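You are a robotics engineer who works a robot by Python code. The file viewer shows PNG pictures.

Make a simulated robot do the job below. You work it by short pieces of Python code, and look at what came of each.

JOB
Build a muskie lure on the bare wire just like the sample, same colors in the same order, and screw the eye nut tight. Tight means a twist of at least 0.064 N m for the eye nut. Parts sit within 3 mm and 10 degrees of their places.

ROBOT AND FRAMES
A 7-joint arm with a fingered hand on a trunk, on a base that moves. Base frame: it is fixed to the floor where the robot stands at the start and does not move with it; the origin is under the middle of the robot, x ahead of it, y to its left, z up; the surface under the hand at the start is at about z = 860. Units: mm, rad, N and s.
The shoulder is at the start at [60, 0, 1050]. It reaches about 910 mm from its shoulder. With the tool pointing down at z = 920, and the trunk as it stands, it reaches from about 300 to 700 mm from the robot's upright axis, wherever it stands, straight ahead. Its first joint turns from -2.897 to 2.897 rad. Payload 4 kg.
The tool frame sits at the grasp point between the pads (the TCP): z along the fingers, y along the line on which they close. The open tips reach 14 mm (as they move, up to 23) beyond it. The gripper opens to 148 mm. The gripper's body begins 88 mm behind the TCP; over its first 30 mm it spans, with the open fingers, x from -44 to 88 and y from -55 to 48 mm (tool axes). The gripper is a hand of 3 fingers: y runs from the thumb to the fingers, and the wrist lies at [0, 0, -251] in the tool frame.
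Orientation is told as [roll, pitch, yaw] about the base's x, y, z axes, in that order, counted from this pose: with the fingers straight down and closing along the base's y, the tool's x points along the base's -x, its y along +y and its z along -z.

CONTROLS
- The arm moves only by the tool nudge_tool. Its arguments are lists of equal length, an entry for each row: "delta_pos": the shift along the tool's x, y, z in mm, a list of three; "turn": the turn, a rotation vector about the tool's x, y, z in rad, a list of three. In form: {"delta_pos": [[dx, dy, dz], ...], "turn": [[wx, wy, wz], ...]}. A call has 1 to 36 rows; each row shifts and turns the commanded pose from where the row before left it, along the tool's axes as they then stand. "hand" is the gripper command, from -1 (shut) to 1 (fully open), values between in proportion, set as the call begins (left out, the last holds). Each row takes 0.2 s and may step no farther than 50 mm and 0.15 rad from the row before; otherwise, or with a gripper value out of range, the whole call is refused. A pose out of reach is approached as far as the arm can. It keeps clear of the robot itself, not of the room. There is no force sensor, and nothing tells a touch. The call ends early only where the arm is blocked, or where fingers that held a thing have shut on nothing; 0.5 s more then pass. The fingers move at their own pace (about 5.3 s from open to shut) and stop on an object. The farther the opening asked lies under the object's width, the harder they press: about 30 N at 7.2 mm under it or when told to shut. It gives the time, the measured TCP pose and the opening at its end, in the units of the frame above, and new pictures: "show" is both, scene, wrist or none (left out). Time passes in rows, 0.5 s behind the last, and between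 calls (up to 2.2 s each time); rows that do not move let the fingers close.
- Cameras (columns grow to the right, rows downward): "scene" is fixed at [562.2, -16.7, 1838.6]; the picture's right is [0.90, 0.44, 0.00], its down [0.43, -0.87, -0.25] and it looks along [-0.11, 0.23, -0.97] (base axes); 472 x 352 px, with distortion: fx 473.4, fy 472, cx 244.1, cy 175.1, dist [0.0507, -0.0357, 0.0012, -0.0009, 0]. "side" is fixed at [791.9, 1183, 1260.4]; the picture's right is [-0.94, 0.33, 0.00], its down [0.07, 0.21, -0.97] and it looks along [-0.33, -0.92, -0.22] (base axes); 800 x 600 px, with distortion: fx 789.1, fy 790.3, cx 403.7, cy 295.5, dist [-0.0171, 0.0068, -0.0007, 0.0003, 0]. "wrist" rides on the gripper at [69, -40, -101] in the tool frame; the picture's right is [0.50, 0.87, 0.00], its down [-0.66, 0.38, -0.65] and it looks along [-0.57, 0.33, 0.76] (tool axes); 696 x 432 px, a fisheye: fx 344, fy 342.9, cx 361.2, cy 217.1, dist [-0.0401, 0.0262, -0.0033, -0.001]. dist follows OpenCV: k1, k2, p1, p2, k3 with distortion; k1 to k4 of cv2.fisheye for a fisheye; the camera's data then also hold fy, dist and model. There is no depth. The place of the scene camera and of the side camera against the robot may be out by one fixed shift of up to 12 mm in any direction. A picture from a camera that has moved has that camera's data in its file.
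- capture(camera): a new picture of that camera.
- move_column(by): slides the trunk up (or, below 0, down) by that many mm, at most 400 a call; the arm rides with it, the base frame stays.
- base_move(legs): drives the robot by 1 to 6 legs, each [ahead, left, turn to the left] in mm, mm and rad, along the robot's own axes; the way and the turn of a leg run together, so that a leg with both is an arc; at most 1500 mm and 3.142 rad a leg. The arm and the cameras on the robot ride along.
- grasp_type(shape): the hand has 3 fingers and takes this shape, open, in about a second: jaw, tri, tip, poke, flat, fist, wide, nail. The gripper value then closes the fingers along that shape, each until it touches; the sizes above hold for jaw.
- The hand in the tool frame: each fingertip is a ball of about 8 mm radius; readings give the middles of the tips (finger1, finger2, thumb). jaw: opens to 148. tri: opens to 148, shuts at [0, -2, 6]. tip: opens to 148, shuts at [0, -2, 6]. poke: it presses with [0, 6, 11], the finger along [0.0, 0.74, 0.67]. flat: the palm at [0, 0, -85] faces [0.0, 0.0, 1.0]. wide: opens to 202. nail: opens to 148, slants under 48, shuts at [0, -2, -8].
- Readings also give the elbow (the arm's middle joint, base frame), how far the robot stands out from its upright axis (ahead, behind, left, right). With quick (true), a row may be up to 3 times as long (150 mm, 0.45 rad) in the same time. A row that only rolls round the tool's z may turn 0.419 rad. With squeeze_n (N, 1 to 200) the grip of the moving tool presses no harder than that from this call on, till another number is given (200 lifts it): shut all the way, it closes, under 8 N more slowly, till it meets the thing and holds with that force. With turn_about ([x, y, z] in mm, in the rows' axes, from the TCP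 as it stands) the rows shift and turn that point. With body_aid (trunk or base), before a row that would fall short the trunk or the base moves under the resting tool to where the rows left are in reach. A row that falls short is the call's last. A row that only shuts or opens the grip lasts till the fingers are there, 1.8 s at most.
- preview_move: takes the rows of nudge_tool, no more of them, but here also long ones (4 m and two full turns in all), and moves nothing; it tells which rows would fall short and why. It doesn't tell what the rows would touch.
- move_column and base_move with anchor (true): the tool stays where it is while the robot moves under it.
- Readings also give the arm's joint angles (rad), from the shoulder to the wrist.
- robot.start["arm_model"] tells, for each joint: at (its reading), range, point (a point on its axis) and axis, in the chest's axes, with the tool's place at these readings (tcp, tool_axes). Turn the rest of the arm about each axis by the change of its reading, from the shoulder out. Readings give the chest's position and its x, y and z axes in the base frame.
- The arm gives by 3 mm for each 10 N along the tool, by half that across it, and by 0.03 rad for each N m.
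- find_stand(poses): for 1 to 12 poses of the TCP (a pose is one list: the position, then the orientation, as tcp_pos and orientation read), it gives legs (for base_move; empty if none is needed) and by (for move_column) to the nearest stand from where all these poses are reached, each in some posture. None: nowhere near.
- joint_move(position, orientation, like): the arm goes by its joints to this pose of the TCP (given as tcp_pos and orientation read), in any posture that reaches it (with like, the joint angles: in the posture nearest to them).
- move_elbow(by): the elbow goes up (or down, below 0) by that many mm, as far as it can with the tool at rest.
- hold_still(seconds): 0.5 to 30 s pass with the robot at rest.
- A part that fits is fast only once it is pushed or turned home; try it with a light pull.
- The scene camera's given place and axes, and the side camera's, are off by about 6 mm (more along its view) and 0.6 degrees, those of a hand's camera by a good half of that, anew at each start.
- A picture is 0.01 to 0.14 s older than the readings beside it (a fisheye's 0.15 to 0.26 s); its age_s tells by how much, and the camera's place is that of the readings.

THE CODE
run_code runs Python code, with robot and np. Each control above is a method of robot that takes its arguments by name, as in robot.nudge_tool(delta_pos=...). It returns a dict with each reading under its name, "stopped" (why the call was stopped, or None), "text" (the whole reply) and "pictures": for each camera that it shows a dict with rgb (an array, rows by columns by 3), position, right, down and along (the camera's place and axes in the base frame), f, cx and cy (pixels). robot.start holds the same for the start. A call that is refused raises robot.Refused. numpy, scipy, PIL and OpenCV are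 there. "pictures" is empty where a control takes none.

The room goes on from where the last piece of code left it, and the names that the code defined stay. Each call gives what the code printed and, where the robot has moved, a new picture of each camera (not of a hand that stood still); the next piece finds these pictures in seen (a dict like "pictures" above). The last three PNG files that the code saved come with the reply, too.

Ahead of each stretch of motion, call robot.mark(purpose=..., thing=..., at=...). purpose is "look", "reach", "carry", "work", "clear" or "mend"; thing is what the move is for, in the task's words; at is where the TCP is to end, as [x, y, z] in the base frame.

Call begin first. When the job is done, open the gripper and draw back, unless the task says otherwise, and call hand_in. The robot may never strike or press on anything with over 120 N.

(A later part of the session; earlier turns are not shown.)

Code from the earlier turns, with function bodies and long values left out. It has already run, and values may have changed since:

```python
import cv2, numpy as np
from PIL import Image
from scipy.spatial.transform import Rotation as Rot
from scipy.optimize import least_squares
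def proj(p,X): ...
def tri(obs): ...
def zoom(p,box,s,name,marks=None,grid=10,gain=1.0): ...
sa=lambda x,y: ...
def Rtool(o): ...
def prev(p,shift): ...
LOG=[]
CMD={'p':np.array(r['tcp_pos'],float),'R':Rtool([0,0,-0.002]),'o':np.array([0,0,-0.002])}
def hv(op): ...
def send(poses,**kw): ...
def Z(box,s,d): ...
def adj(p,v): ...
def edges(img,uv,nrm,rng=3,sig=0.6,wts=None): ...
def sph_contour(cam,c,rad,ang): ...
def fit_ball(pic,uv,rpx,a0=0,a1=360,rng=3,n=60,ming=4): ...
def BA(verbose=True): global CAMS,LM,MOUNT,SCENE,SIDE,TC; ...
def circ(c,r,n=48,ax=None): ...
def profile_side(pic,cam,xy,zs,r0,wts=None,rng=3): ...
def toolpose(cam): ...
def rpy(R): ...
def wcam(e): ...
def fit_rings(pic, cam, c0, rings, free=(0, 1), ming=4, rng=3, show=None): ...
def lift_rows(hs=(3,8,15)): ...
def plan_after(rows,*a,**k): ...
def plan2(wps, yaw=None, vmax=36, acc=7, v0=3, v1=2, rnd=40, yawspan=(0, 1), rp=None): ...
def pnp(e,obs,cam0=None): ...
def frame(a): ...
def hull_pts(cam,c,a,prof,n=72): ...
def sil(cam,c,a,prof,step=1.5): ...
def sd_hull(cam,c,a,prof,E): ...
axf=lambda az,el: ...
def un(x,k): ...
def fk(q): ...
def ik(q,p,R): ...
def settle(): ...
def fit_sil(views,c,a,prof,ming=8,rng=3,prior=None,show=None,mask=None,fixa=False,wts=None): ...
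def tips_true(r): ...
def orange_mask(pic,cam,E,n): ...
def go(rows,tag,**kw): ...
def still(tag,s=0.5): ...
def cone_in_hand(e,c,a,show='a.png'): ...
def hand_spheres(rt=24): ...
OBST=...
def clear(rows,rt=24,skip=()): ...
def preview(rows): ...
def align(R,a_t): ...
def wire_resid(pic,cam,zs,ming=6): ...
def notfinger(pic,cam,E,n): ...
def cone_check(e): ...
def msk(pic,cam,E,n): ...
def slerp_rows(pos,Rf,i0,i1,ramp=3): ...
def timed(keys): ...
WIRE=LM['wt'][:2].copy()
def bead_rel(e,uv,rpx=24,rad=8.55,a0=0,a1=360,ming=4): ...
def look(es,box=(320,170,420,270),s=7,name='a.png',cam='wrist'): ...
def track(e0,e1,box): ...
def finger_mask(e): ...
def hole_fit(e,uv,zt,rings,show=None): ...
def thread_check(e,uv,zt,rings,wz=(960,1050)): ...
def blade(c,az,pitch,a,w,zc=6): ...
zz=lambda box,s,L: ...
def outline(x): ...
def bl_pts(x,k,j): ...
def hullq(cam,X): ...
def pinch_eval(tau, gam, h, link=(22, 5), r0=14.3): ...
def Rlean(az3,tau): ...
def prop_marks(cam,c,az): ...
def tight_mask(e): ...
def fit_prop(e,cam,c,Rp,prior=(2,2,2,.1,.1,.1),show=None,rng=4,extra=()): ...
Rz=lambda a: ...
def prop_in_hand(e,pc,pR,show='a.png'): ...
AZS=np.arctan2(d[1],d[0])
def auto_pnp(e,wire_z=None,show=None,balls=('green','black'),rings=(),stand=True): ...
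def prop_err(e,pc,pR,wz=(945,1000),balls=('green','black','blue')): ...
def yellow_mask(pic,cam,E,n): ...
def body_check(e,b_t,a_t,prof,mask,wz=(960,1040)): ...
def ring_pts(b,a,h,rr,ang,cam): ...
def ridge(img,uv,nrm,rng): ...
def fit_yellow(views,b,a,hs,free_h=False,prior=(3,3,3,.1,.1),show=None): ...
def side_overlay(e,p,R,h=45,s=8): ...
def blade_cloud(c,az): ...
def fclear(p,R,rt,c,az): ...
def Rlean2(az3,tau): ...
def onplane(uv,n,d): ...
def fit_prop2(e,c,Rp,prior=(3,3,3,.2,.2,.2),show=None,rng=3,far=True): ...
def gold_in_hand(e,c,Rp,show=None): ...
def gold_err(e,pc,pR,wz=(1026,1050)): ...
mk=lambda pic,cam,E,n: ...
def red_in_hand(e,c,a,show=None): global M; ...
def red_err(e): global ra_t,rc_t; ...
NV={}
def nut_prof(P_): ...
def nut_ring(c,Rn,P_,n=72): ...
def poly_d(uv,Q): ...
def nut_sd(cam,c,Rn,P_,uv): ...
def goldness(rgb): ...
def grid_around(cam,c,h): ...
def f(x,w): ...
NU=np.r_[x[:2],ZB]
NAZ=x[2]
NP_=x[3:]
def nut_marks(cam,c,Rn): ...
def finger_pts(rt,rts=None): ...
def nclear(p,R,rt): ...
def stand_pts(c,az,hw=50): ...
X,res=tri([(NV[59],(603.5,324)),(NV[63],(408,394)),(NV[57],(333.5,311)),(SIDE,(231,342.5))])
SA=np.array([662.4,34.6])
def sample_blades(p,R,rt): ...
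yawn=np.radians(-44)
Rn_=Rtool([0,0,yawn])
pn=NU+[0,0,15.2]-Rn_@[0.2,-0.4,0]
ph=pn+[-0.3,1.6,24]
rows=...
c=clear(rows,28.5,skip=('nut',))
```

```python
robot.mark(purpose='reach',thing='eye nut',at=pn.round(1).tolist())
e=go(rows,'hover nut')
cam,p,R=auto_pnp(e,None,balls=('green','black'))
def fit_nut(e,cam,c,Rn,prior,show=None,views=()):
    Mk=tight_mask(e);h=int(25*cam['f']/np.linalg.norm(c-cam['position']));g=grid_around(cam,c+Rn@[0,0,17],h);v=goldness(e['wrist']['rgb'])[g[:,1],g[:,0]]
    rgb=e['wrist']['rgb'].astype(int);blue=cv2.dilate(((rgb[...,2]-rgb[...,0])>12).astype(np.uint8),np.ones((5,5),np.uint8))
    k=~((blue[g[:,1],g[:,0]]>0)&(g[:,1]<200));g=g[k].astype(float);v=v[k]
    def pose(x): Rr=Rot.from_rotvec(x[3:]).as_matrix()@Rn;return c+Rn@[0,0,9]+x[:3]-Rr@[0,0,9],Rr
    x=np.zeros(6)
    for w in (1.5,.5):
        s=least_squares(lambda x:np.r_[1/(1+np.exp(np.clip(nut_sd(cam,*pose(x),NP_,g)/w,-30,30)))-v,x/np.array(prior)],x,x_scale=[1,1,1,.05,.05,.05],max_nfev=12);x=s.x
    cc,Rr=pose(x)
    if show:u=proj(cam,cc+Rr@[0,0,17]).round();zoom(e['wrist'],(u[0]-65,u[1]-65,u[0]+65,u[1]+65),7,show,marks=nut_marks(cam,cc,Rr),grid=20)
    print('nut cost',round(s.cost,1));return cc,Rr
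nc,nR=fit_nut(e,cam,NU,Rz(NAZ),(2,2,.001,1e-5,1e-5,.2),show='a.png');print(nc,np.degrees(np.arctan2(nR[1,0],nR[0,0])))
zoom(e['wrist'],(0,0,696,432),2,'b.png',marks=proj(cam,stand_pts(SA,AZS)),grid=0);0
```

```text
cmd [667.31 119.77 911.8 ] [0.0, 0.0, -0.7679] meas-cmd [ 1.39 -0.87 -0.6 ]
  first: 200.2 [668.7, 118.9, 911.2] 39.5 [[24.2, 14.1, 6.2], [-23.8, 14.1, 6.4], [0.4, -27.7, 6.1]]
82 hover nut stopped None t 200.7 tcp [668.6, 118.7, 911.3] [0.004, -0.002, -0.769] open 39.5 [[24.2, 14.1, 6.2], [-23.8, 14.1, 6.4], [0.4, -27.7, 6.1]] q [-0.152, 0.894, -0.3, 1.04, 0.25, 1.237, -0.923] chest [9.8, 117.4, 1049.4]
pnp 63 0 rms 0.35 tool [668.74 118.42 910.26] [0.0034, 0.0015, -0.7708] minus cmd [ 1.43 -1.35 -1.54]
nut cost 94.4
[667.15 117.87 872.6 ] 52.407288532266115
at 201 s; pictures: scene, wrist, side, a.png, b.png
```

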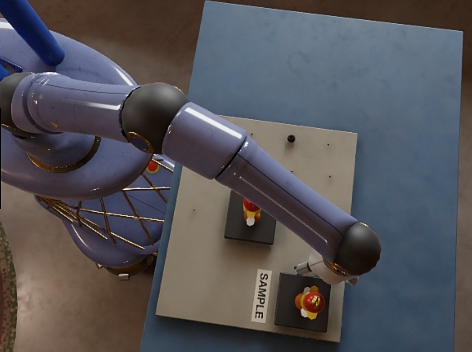

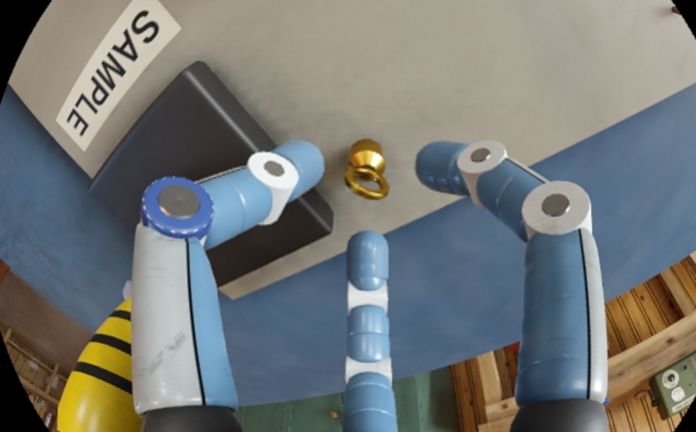

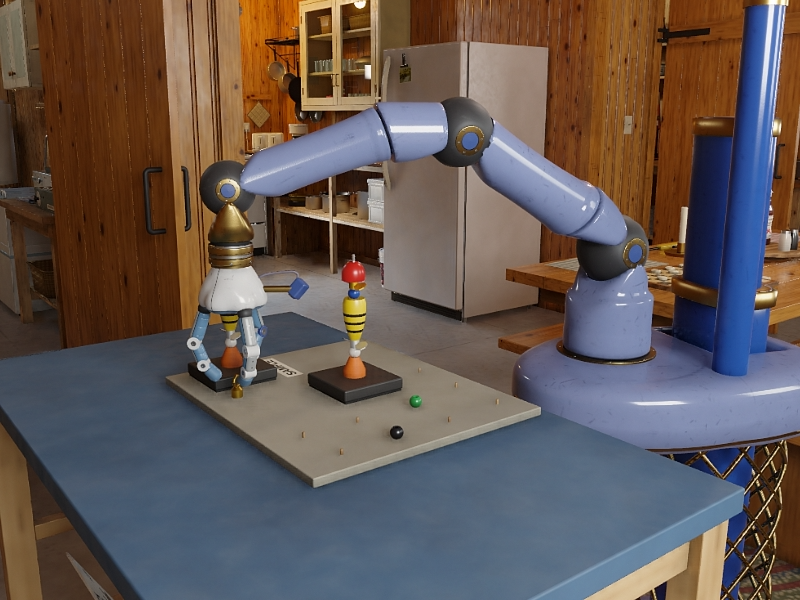

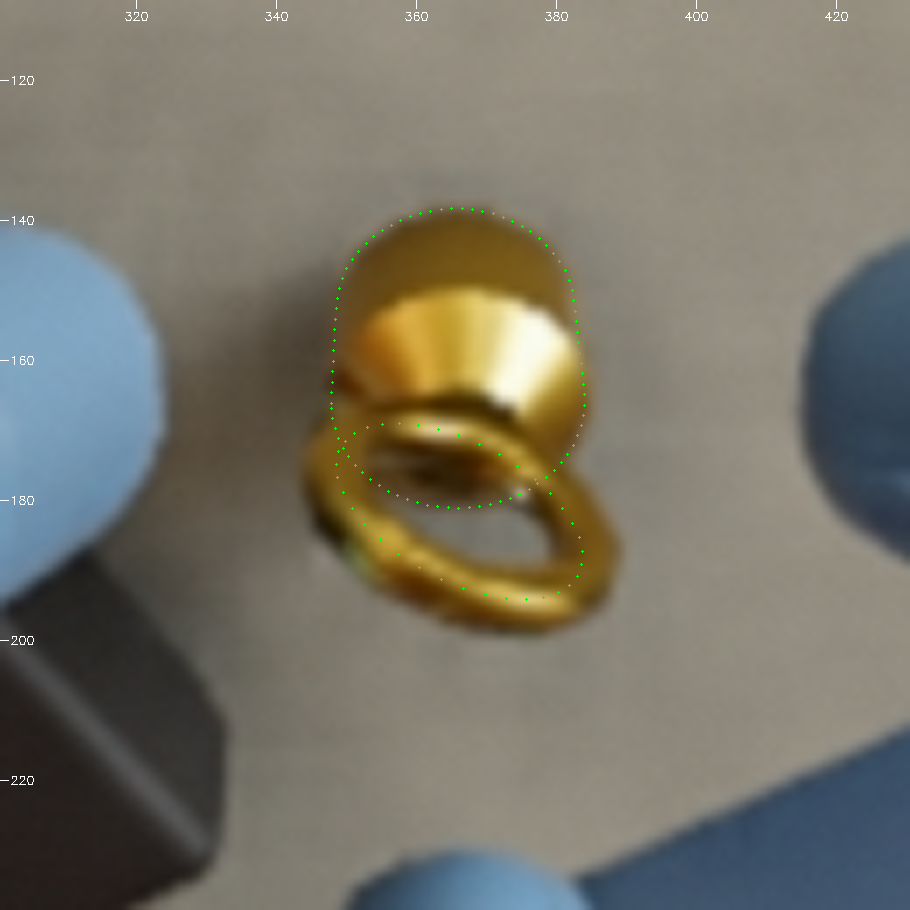

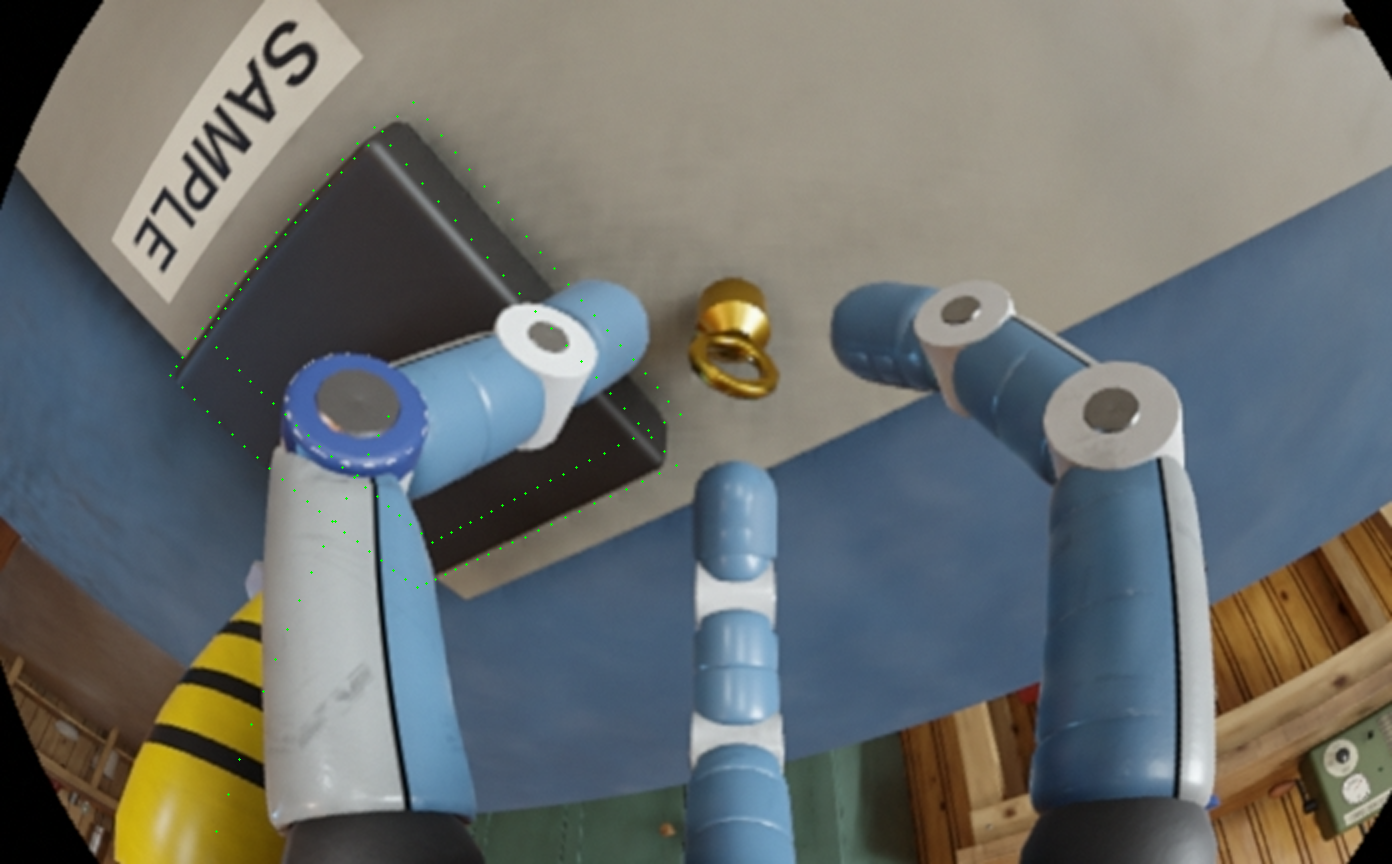

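```python
dv=np.r_[cam['position'][:2]-nc[:2],0];dv/=np.linalg.norm(dv)
print([(z,proj(cam,nc+7.5*dv+[0,0,z]).round(1).tolist()) for z in (0,9,10,11,12)])
NU=nc.copy();tgt=nc+[0,0,16.2]-R@[0.1,-0.4,0];d=tgt-p;print(d,nclear(tgt,R,20.3))
d[:2]*=0.6
pf=CMD['p']+d
rows=timed([(3,np.r_[pf[:2],pf[2]+15]),(8,pf)]);print([round(r_[0][2],1) for r_ in rows])
e=go(rows,'at nut',hand=hv(25))
cam,p,R=auto_pnp(e,None,balls=('green','black'))
nc,nR=fit_nut(e,cam,nc,nR,(2,2,.001,1e-5,1e-5,.2),show='a.png');print(nc,np.degrees(np.arctan2(nR[1,0],nR[0,0])),'in tool',R.T@(nc-p))
T=np.array(e['r']['fingertips'])@R.T+p-nc;print(T.round(1),np.linalg.norm(T[:,:2],axis=1))
```

```text
[(0, [365.1, 138.8]), (9, [365.4, 148.6]), (10, [365.4, 149.7]), (11, [365.5, 150.9]), (12, [365.5, 152.1])]
[ -1.24  -0.34 -21.46] ([40.0, 3.3, 3.4], [8.7, 10.3, 5.6])
[np.float64(910.7), np.float64(908.1), np.float64(905.3), np.float64(902.2), np.float64(898.3), np.float64(894.4), np.float64(891.5), np.float64(890.3)]
cmd [666.56 119.57 890.34] [0.0, 0.0, -0.7679] meas-cmd [ 0.54  1.23 -2.04]
  first: 202.6 [667.1, 120.8, 888.3] 24.6 [[19.1, 10.5, 6.5], [-18.3, 10.1, 6.4], [-0.1, -19.7, 6.2]]
83 at nut stopped None t 203.1 tcp [667.0, 120.7, 888.5] [0.004, -0.002, -0.769] open 24.6 [[19.1, 10.5, 6.5], [-18.3, 10.1, 6.4], [-0.1, -19.7, 6.2]] q [-0.155, 0.909, -0.291, 1.08, 0.251, 1.182, -0.927] chest [9.8, 117.4, 1049.4]
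pnp 61 0 rms 0.29 tool [666.63 119.75 888.53] [0.0045, 0.0012, -0.7698] minus cmd [ 0.06  0.18 -1.81]
nut cost 68.5
[667.03 118.07 872.6 ] 55.0301255719033 in tool [-1.47 -1.   15.93]
[[ -6.8  22.5   9.5]
 [ 19.8  -3.8   9.6]
 [-14.  -12.5   9.6]] [23.54 20.15 18.79]
at 203 s; pictures: scene, wrist, side, a.png
```

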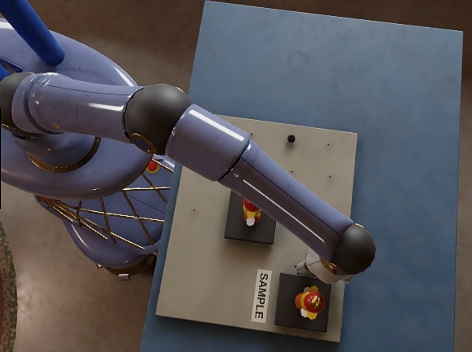

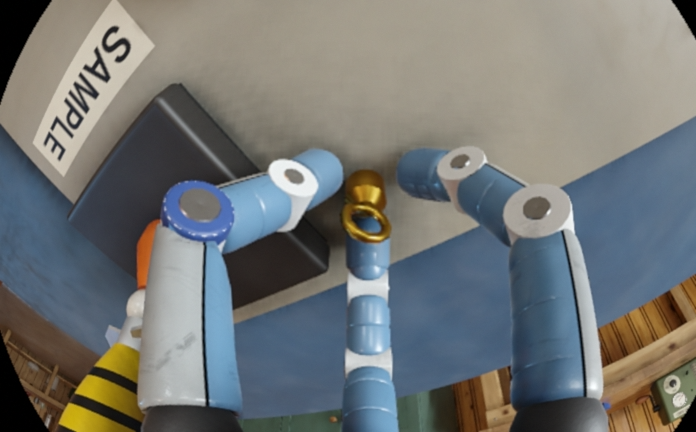

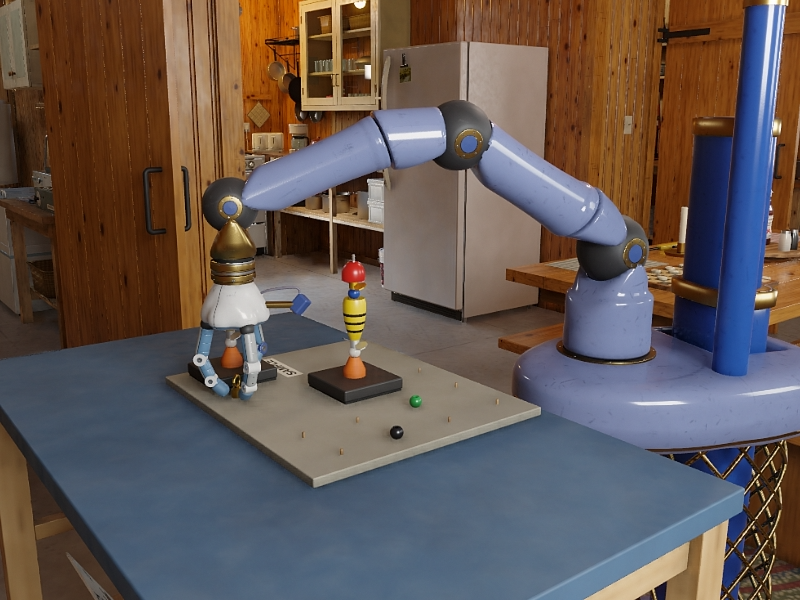

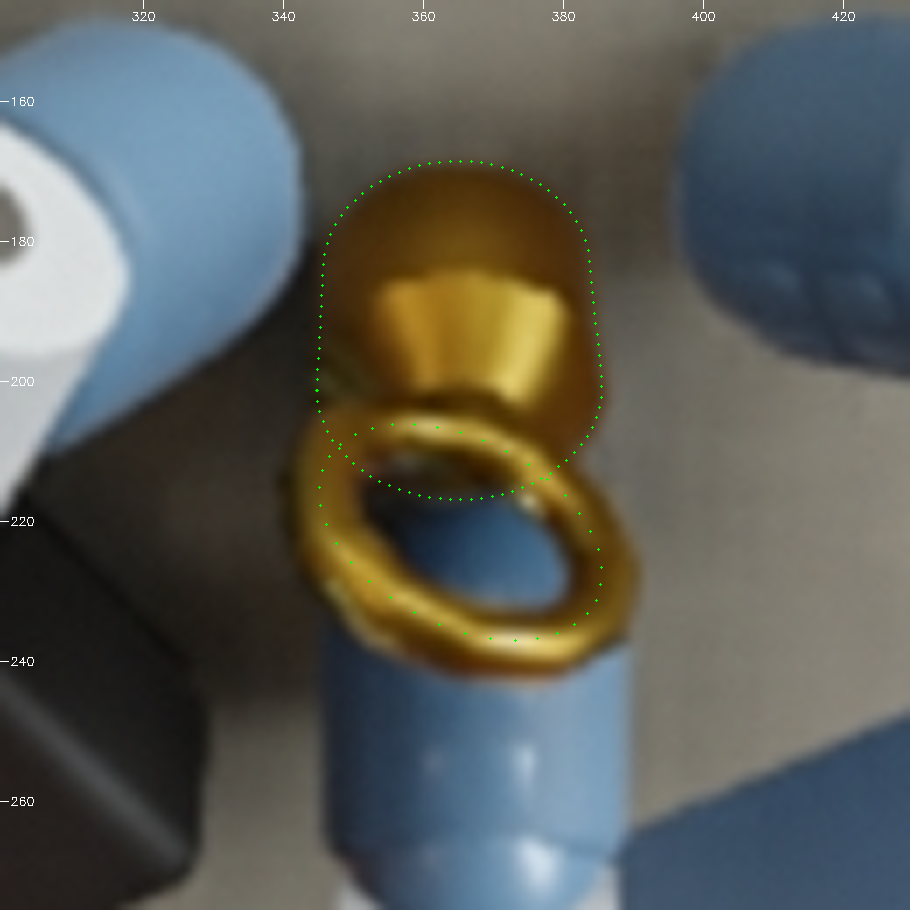

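```python
e=go(timed([(2,CMD['p']+[0.35,-0.8,-1.0])]),'centre nut')
cam,p,R=auto_pnp(e,None,balls=('green','black'))
nc,nR=fit_nut(e,cam,nc,nR,(2,2,.001,1e-5,1e-5,.2),show='a.png');print(nc,np.degrees(np.arctan2(nR[1,0],nR[0,0])),'in tool',R.T@(nc-p))
T=np.array(e['r']['fingertips'])@R.T+p-nc;print(T.round(1),np.linalg.norm(T[:,:2],axis=1))
```

```text
cmd [666.91 118.77 889.34] [0.0, 0.0, -0.7679] meas-cmd [-0.61  0.63 -0.94]
  first: 203.7 [666.3, 119.4, 888.4] 24.6 [[19.1, 10.5, 6.5], [-18.3, 10.1, 6.4], [-0.1, -19.7, 6.2]]
84 centre nut stopped None t 204.2 tcp [666.4, 119.5, 888.3] [0.004, -0.002, -0.769] open 24.6 [[19.1, 10.5, 6.5], [-18.3, 10.1, 6.4], [-0.1, -19.7, 6.2]] q [-0.154, 0.908, -0.291, 1.084, 0.251, 1.18, -0.929] chest [9.8, 117.4, 1049.4]
pnp 61 0 rms 0.27 tool [666.34 118.54 888.34] [0.0034, 0.0017, -0.77] minus cmd [-0.58 -0.23 -1.01]
nut cost 75.4
[667.06 118.2  872.6 ] 54.513145768046805 in tool [-0.78  0.2  15.74]
[[ -7.1  21.2   9.3]
 [ 19.5  -5.1   9.3]
 [-14.4 -13.8   9.5]] [22.36 20.12 19.94]
at 204 s; pictures: scene, wrist, side, a.png
```

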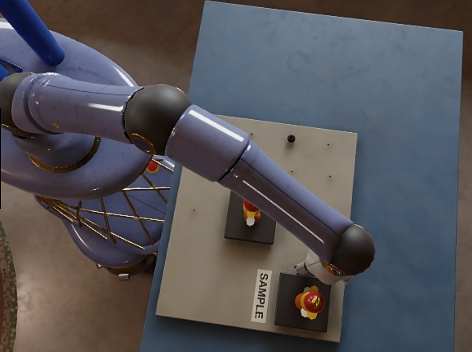

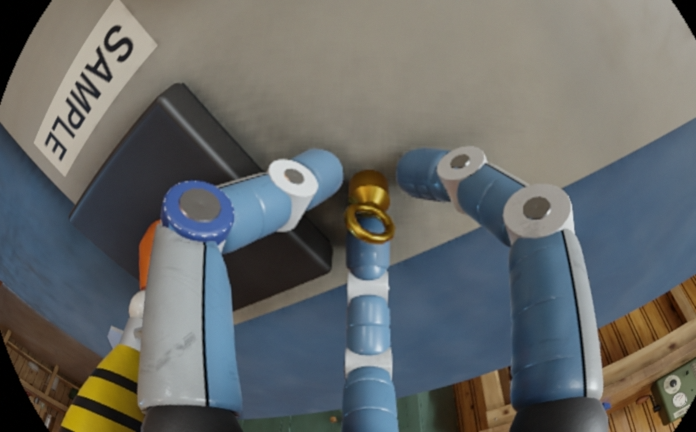

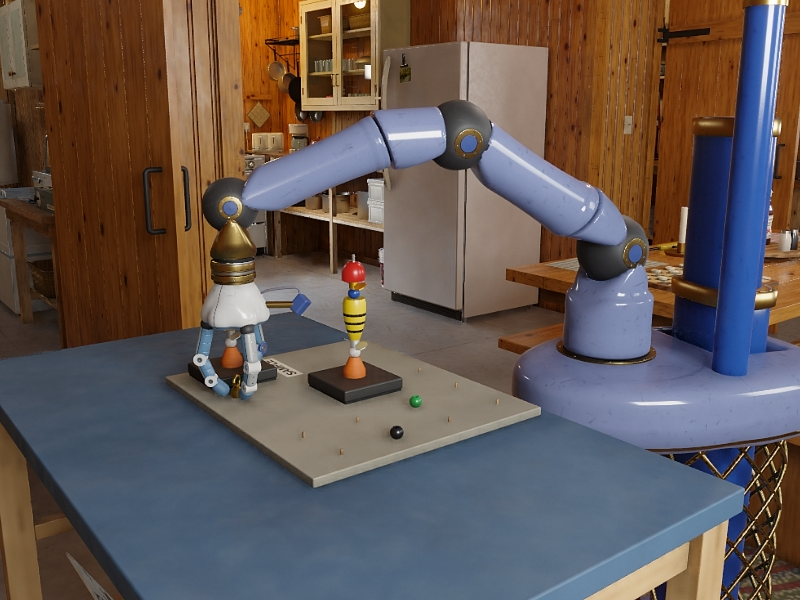

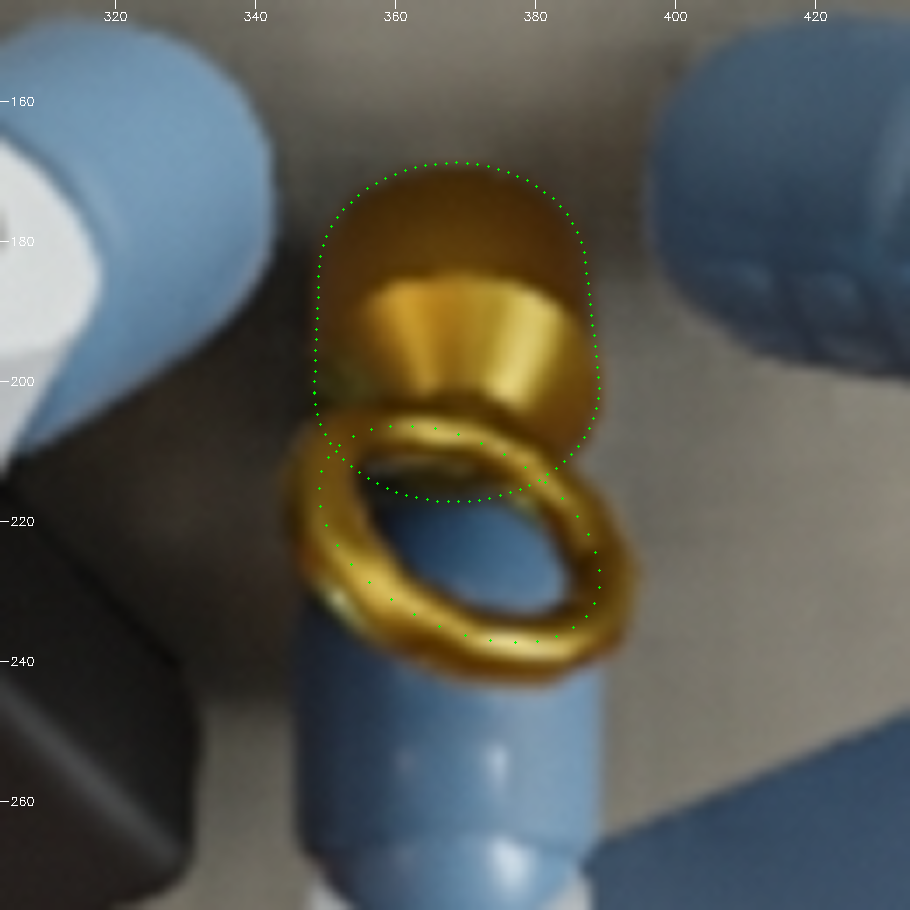

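```python
nc_t=R.T@(nc-p);nR_t=R.T@nR
pf=CMD['p']+[0.45,-0.3,-0.7]
e=go([(pf,CMD['o'])]*4,'grip nut',hand=-1,squeeze_n=5)
cam,p,R=auto_pnp(e,None,balls=('green','black'))
nc2,nR2=fit_nut(e,cam,nc,nR,(2,2,.001,.05,.05,.2),show='a.png');print(nc2,nR2[:,2].round(3).tolist(),np.degrees(np.arctan2(nR2[1,0],nR2[0,0])),'in tool',R.T@(nc2-p))
T=np.array(e['r']['fingertips'])@R.T+p-nc2;print(T.round(1),np.linalg.norm(T[:,:2],axis=1))
```

```text
cmd [667.36 118.47 888.64] [0.0, 0.0, -0.7679] meas-cmd [ 0.84  0.23 -0.84]
  first: 205.8 [668.2, 118.7, 887.8] 13.5 [[12.0, 5.9, 6.9], [-11.8, 7.1, 6.1], [0.7, -13.3, 4.9]]
85 grip nut stopped None t 206.3 tcp [668.3, 118.6, 887.9] [0.004, -0.002, -0.769] open 13.4 [[12.0, 5.9, 6.9], [-11.8, 7.1, 6.1], [0.7, -13.3, 4.9]] q [-0.15, 0.913, -0.291, 1.077, 0.251, 1.183, -0.93] chest [9.8, 117.4, 1049.4]
pnp 60 0 rms 0.26 tool [667.3  117.52 887.78] [0.0047, 0.0017, -0.7699] minus cmd [-0.06 -0.96 -0.86]
nut cost 87.6
[666.35 117.52 872.6 ] [0.004, -0.033, 0.999] 51.461542428285725 in tool [ 0.66 -0.73 15.18]
[[-3.5 12.6  8.3]
 [14.4 -3.1  9.1]
 [-8.8 -9.  10.2]] [13.11 14.7  12.62]
at 206 s; pictures: scene, wrist, side, a.png
```

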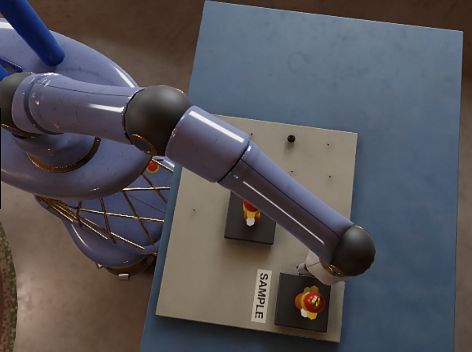

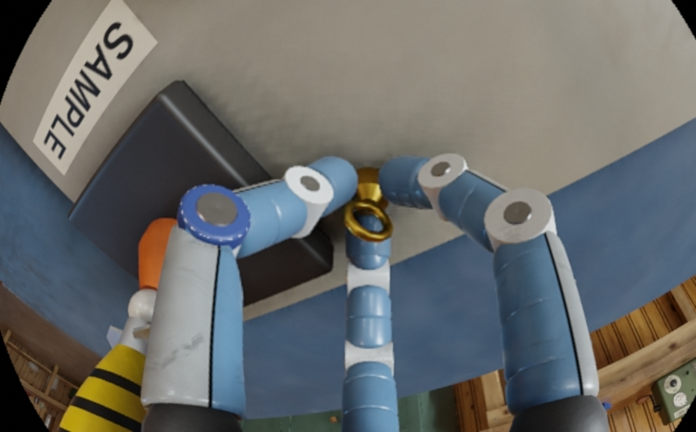

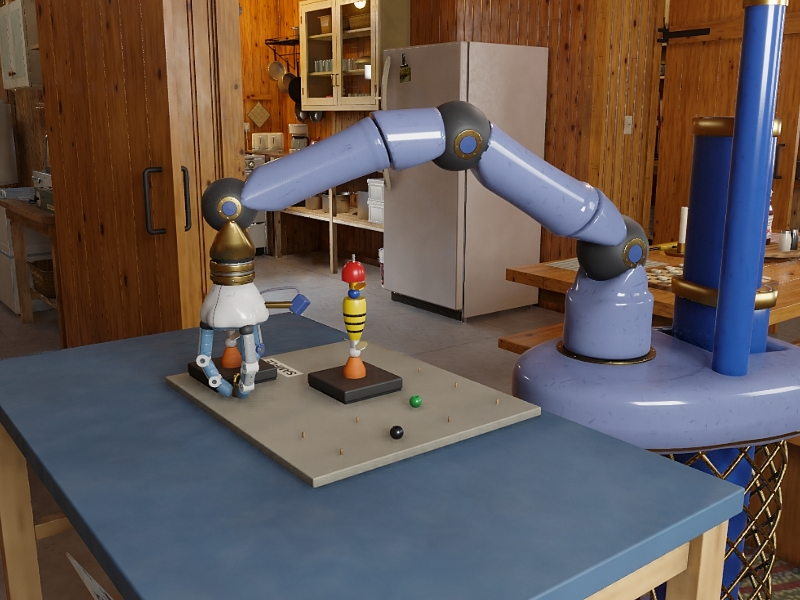

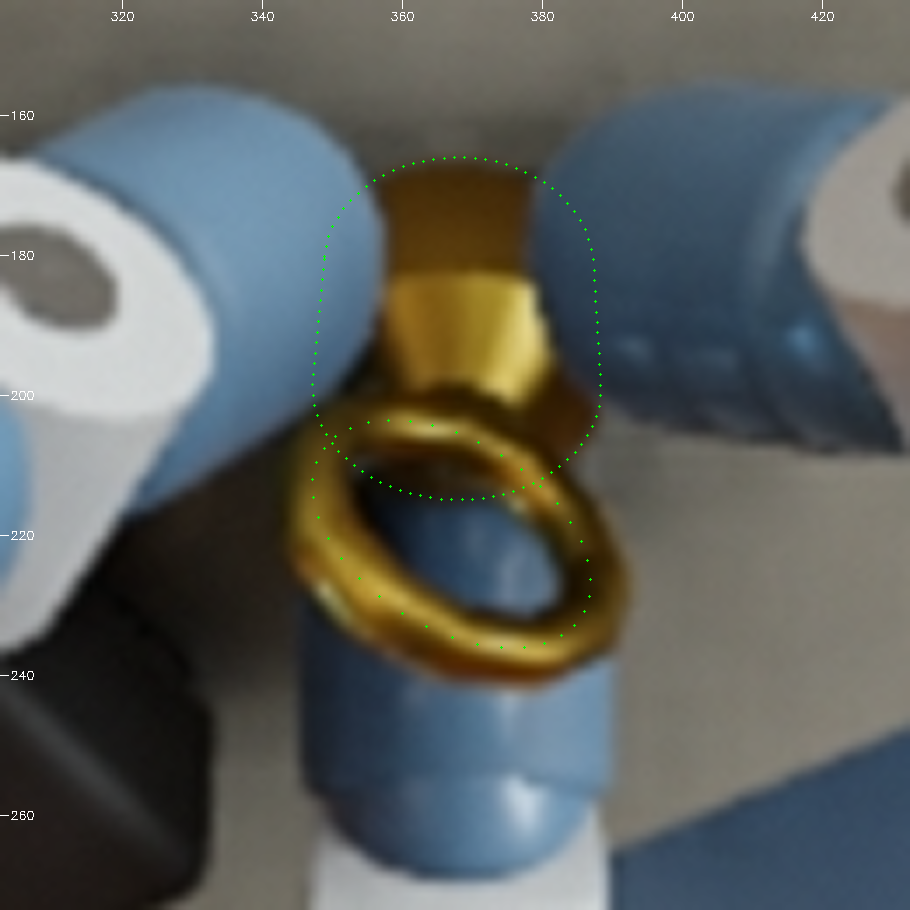

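```python
e0=e;nc_t=R.T@(nc2-p);nR_t=R.T@nR2
robot.mark(purpose='carry',thing='eye nut',at=[502,138,1080])
p0=CMD['p'].copy()
e=go([(p0+[0,0.1*d,d],CMD['o']) for d in (1.5,3.8,6)],'lift nut')
print(track(e0,e,(360,176,378,198)),track(e0,e,(350,222,390,243)))
e1=e;e=still('wait',1.0);print(track(e1,e,(360,176,378,198)),track(e1,e,(350,222,390,243)))
look([e0,e1,e],box=(320,145,420,255),s=6)
```

```text
cmd [667.36 119.07 894.64] [0.0, 0.0, -0.7679] meas-cmd [ 1.54 -0.57  0.46]
  first: 207.2 [668.9, 118.5, 895.1] 13.4 [[12.0, 5.9, 6.9], [-11.8, 7.1, 6.1], [0.7, -13.3, 4.9]]
86 lift nut stopped None t 207.7 tcp [669.0, 118.4, 895.0] [0.004, -0.002, -0.769] open 14.0 [[12.0, 5.9, 6.9], [-11.8, 7.1, 6.1], [0.7, -13.3, 4.9]] q [-0.171, 0.913, -0.333, 1.068, 0.284, 1.199, -0.946] chest [10.5, 116.3, 1051.5]
([0.0, -0.125], 0.994) ([0.125, 0.0], 0.994)
87 wait stopped None t 208.7 tcp [669.0, 118.4, 895.0] [0.004, -0.002, -0.769] open 14.0 [[12.0, 5.9, 6.9], [-11.8, 7.1, 6.1], [0.7, -13.3, 4.9]] q [-0.171, 0.913, -0.333, 1.068, 0.284, 1.199, -0.946] chest [10.5, 116.3, 1051.5]
([0.0, -0.375], 0.992) ([0.125, -1.0], 0.978)
at 209 s; pictures: scene, wrist, side, a.png
```

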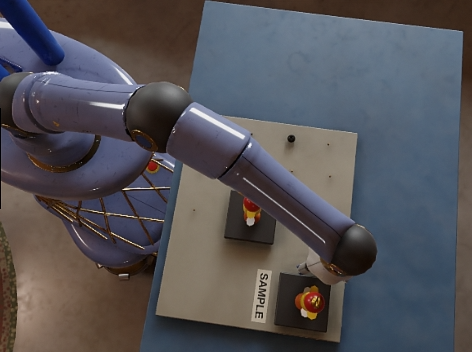

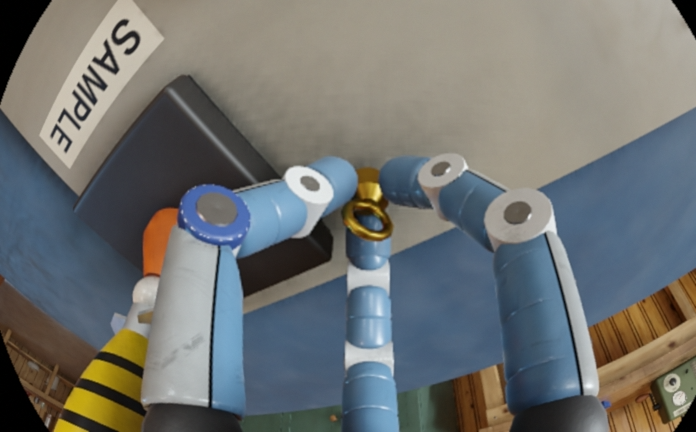

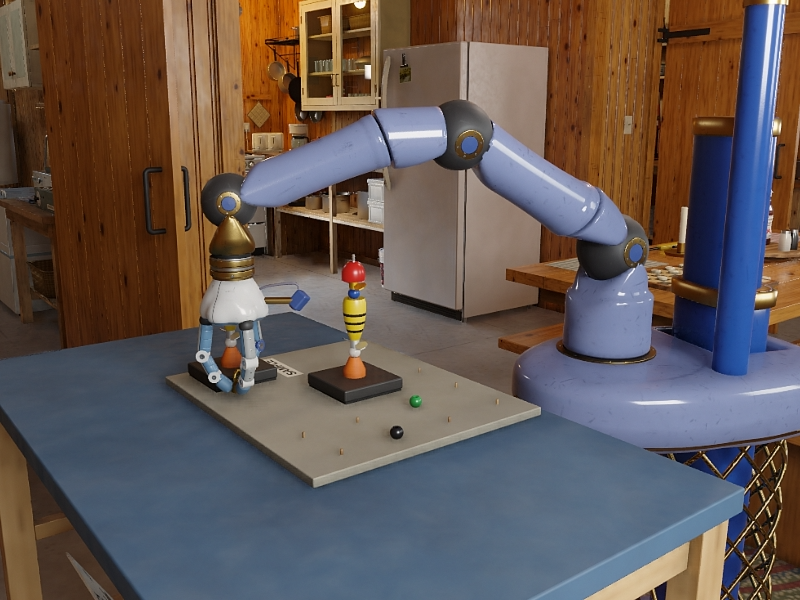

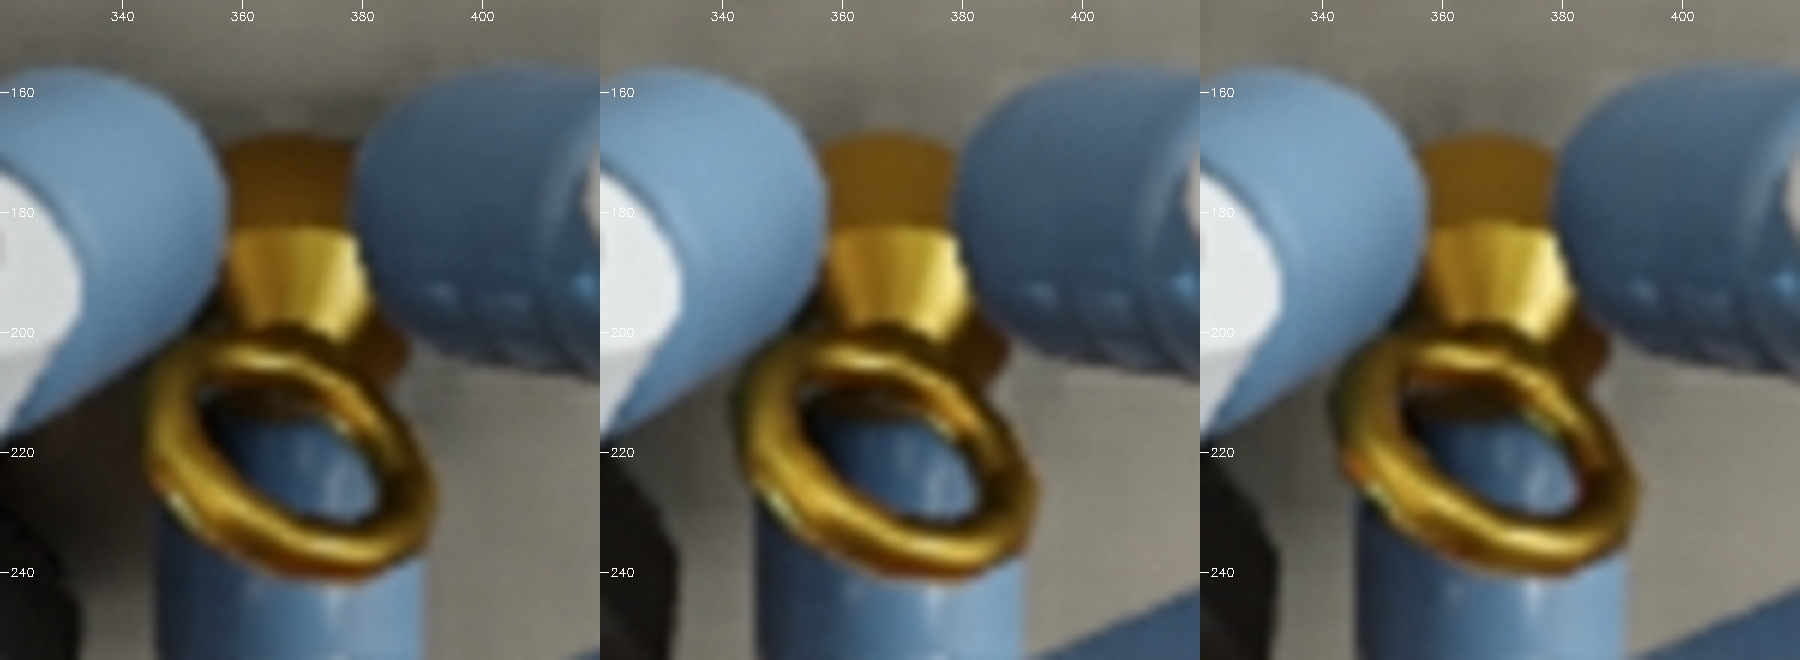

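```python
e1=e;e=still('wait',1.0);print(track(e1,e,(360,176,378,198)),track(e1,e,(350,222,390,243)))
nc_t,nR_t=fit_nut(e,TC,nc_t,nR_t,(2,2,.001,.1,.1,.2),show='a.png');print(nc_t,nR_t[:,2].round(3).tolist())
```

```text
88 wait stopped None t 209.7 tcp [669.0, 118.4, 895.0] [0.004, -0.002, -0.769] open 14.0 [[12.0, 5.9, 6.9], [-11.8, 7.1, 6.1], [0.7, -13.3, 4.9]] q [-0.171, 0.913, -0.333, 1.068, 0.284, 1.199, -0.946] chest [10.5, 116.3, 1051.5]
([0.0, 0.0], 1.0) ([0.0, 0.0], 1.0)
nut cost 89.0
[ 0.34 -0.89 15.18] [0.002, -0.011, -1.0]
at 210 s; pictures: scene, wrist, side, a.png
```

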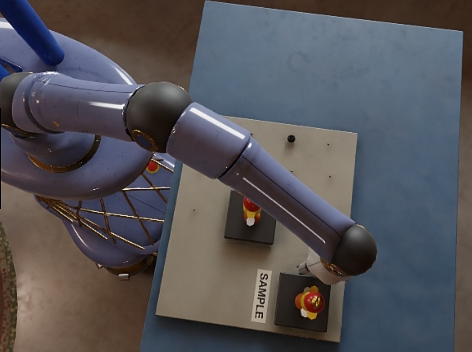

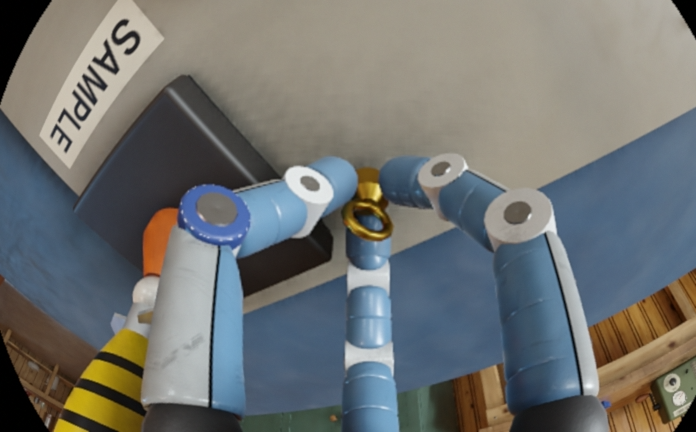

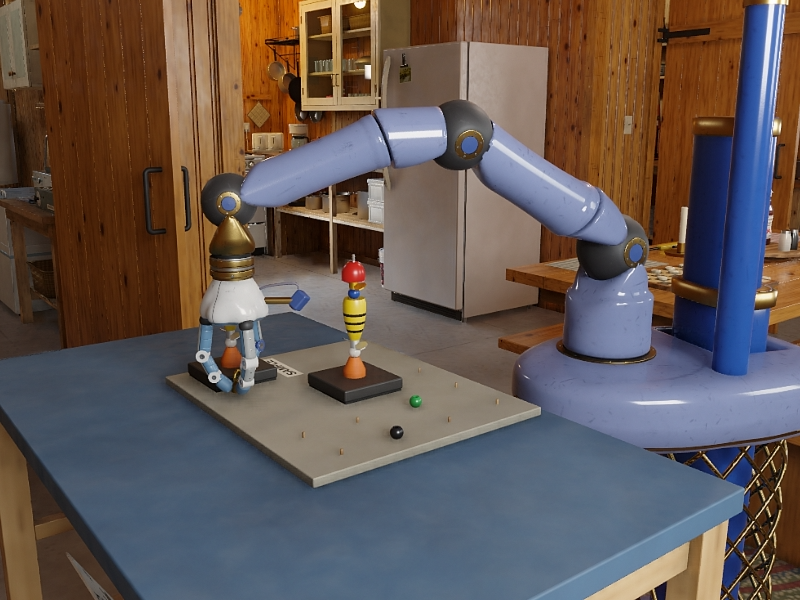

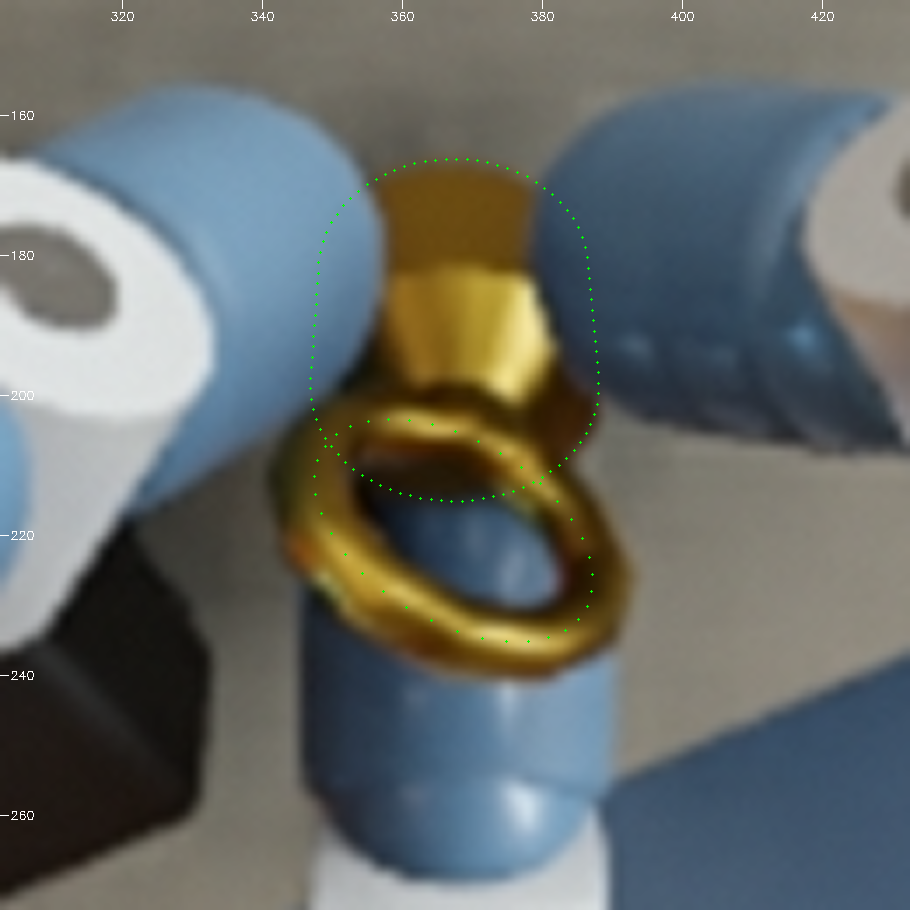

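```python
am=robot.start['arm_model'];print([j['range'] for j in am['joints']] if 'joints' in am else am)
OBST.pop('nut',None)
Y0=1.2;Rf=Rtool([0,0,Y0]);pf=np.r_[WIRE,1076.0]-Rf@nc_t-np.array([0.6,0.3,-1.3]);print(pf)
pos=timed([(4,np.r_[664,128,935]),(8,np.r_[640,150,1025]),(12,np.r_[590,152,1095]),(16,np.r_[525,141,1112]),(19,pf+[1.5,0,11]),(22,pf)])
rows=slerp_rows(pos,Rf,4,19,ramp=3);print(len(rows),preview(rows),clear(rows,14))
print([sample_blades(r_[0],Rtool(r_[1]),14) for r_ in rows])
```

```text
{'at': [0.09338, -0.05044, -0.2885, 1.75615, -0.01449, 1.43379, -1.95023], 'range': [[-2.86234, 2.86234], [-1.46608, 2.05949], [-2.56563, 2.56563], [0.03491, 2.56563], [-2.86234, 2.86234], [-2.00713, 2.00713], [-3.00197, 3.00197]], 'point': [[60.0, 0.0, -161.7], [60.0, 0.0, 0.2], [54.9, 0.4, 101.0], [76.9, -12.1, 338.1], [176.6, -52.4, 360.2], [378.9, -133.1, 330.1], [378.9, -133.1, 260.1]], 'axis': [[0.0, 0.0, -1.0], [0.0932, 0.9956, 0.0], [-0.0502, 0.0047, 0.9987], [0.3722, 0.928, 0.0144], [0.9202, -0.3669, -0.1366], [0.3704, 0.9289, 0.0001], [0.0001, 0.0001, -1.0]], 'slides': [False, False, False, False, False, False, False], 'tcp': [379.0, -133.0, 79.5], 'tool_axes': [[-1.0, 0.0, -0.0001], [0.0, 1.0, 0.0001], [0.0001, 0.0001, -1.0]]}
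[ 500.74  138.14 1092.48]
max step 27.17077248382027 0.14056749077696495
22 every row is in reach
fingertips at the last pose, as now bent (base frame): [[491.0, 129.0, 1086.0], [499.0, 152.0, 1086.0], [514.0, 133.0, 1087.0]] {'wire': (11.7, 21), 'sample': (20.8, 0), 'sprop1': (16.7, 0), 'sprop2': (11.0, 0), 'yellow': (41.8, 0), 'green': (181.0, 0), 'black': (205.8, 0), 'pA': (213.9, 0), 'pB': (235.6, 0), 'pC': (237.4, 0), 'pD': (149.7, 0), 'pE': (127.2, 0), 'pF': (274.4, 21), 'pG': (193.2, 0), 'bluew': (48.9, 1), 'silverw': (55.3, 0), 'goldw': (23.8, 21), 'redw': (19.3, 21), 'board': (7.5, 0), 'stand': (68.7, 0)}
[np.float64(14.0), np.float64(15.0), np.float64(18.4), np.float64(21.5), np.float64(33.0), np.float64(35.9), np.float64(41.4), np.float64(51.1), np.float64(61.5), np.float64(74.8), np.float64(89.1), np.float64(101.2), np.float64(111.3), np.float64(122.1), np.float64(132.3), np.float64(139.9), np.float64(145.0), np.float64(148.5), np.float64(149.6), np.float64(148.1), np.float64(146.0), np.float64(145.0)]
at 210 s; pictures: scene, wrist, side
```

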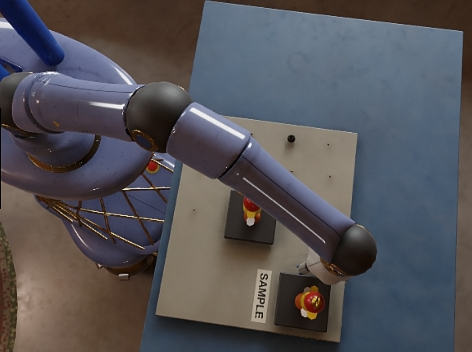

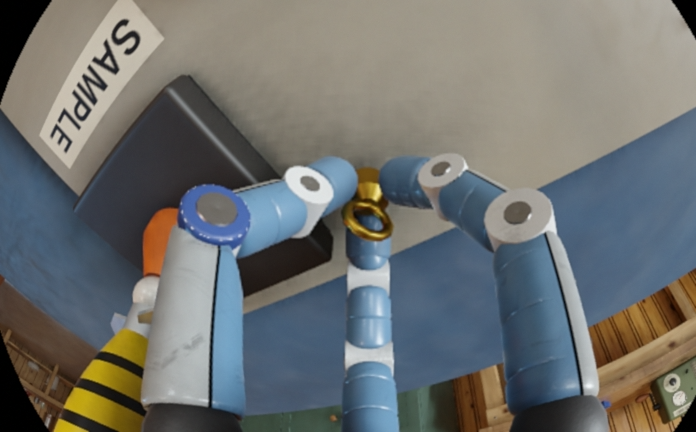

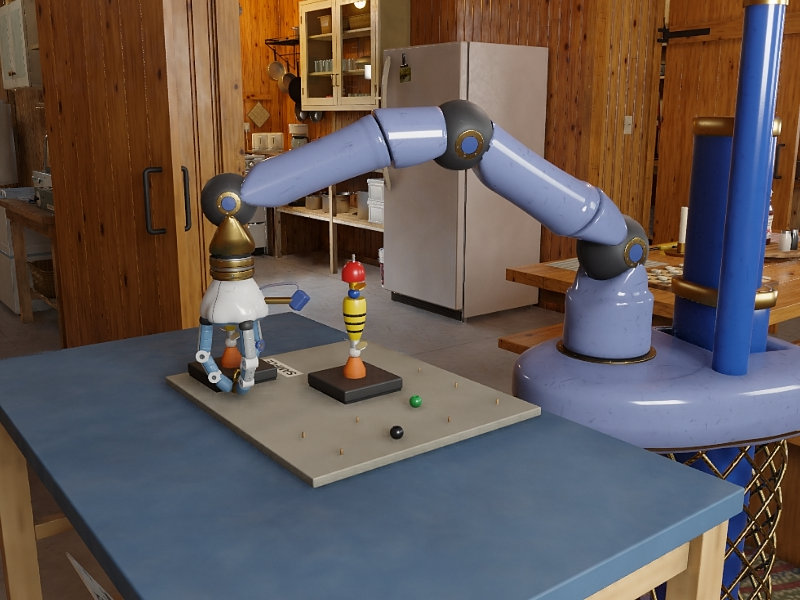

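```python
e0=e;e=go(rows,'nut over wire');print(track(e0,e,(360,176,378,198)),track(e0,e,(350,222,390,243)))
def nut_view(e,name='b.png',fit=False):
    cam,p,R=auto_pnp(e,None,balls=('green','black'));b=p+R@nc_t
    print('base',b,'err',b[:2]-WIRE,'axis',(R@nR_t[:,2]).round(3).tolist(),'ring az',np.degrees(np.arctan2(*(R@nR_t[:,0])[[1,0]])).round(1))
    m=np.vstack([nut_marks(SIDE,b,R@nR_t),proj(SIDE,np.r_[WIRE,1067.7])]);m2=np.vstack([nut_marks(TC,nc_t,nR_t),proj(cam,np.array([np.r_[WIRE,z] for z in (1058.3,1067.7)]))])
    Image.fromarray(np.hstack([zoom(e['wrist'],(310,100,430,260),6,None,marks=m2,grid=20),zoom(e['side'],(323,215,383,275),16,None,marks=m)])).save(name);return b,cam,p,R
b,cam,p,R=nut_view(e)
```

```text
cmd [ 500.74  138.14 1092.48] [0.0, 0.0, 1.2] meas-cmd [ 1.16  0.56 -2.28]
  first: 214.5 [501.9, 138.7, 1090.2] 14.0 [[12.0, 5.9, 6.9], [-12.0, 7.0, 4.8], [0.7, -13.3, 4.9]]
89 nut over wire stopped None t 215.0 tcp [502.0, 138.6, 1090.4] [-0.004, 0.0, 1.201] open 13.2 [[12.7, 6.8, 6.1], [-12.4, 7.8, 6.8], [0.7, -13.3, 4.9]] q [-0.049, 0.213, 0.003, 1.564, 0.0, 1.363, -2.721] chest [10.4, 116.3, 1051.5]
([8.375, 11.25], 0.859) ([-3.0, -2.375], 0.484)
pnp 44 0 rms 0.52 tool [ 499.29  138.14 1090.06] [0.0015, 0.0002, 1.2005] minus cmd [-1.45  0.   -2.42]
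base [ 499.97  137.51 1074.88] err [-2.08 -0.29] axis [0.011, -0.006, 1.0] ring az 164.3
at 215 s; pictures: scene, wrist, side, b.png
```

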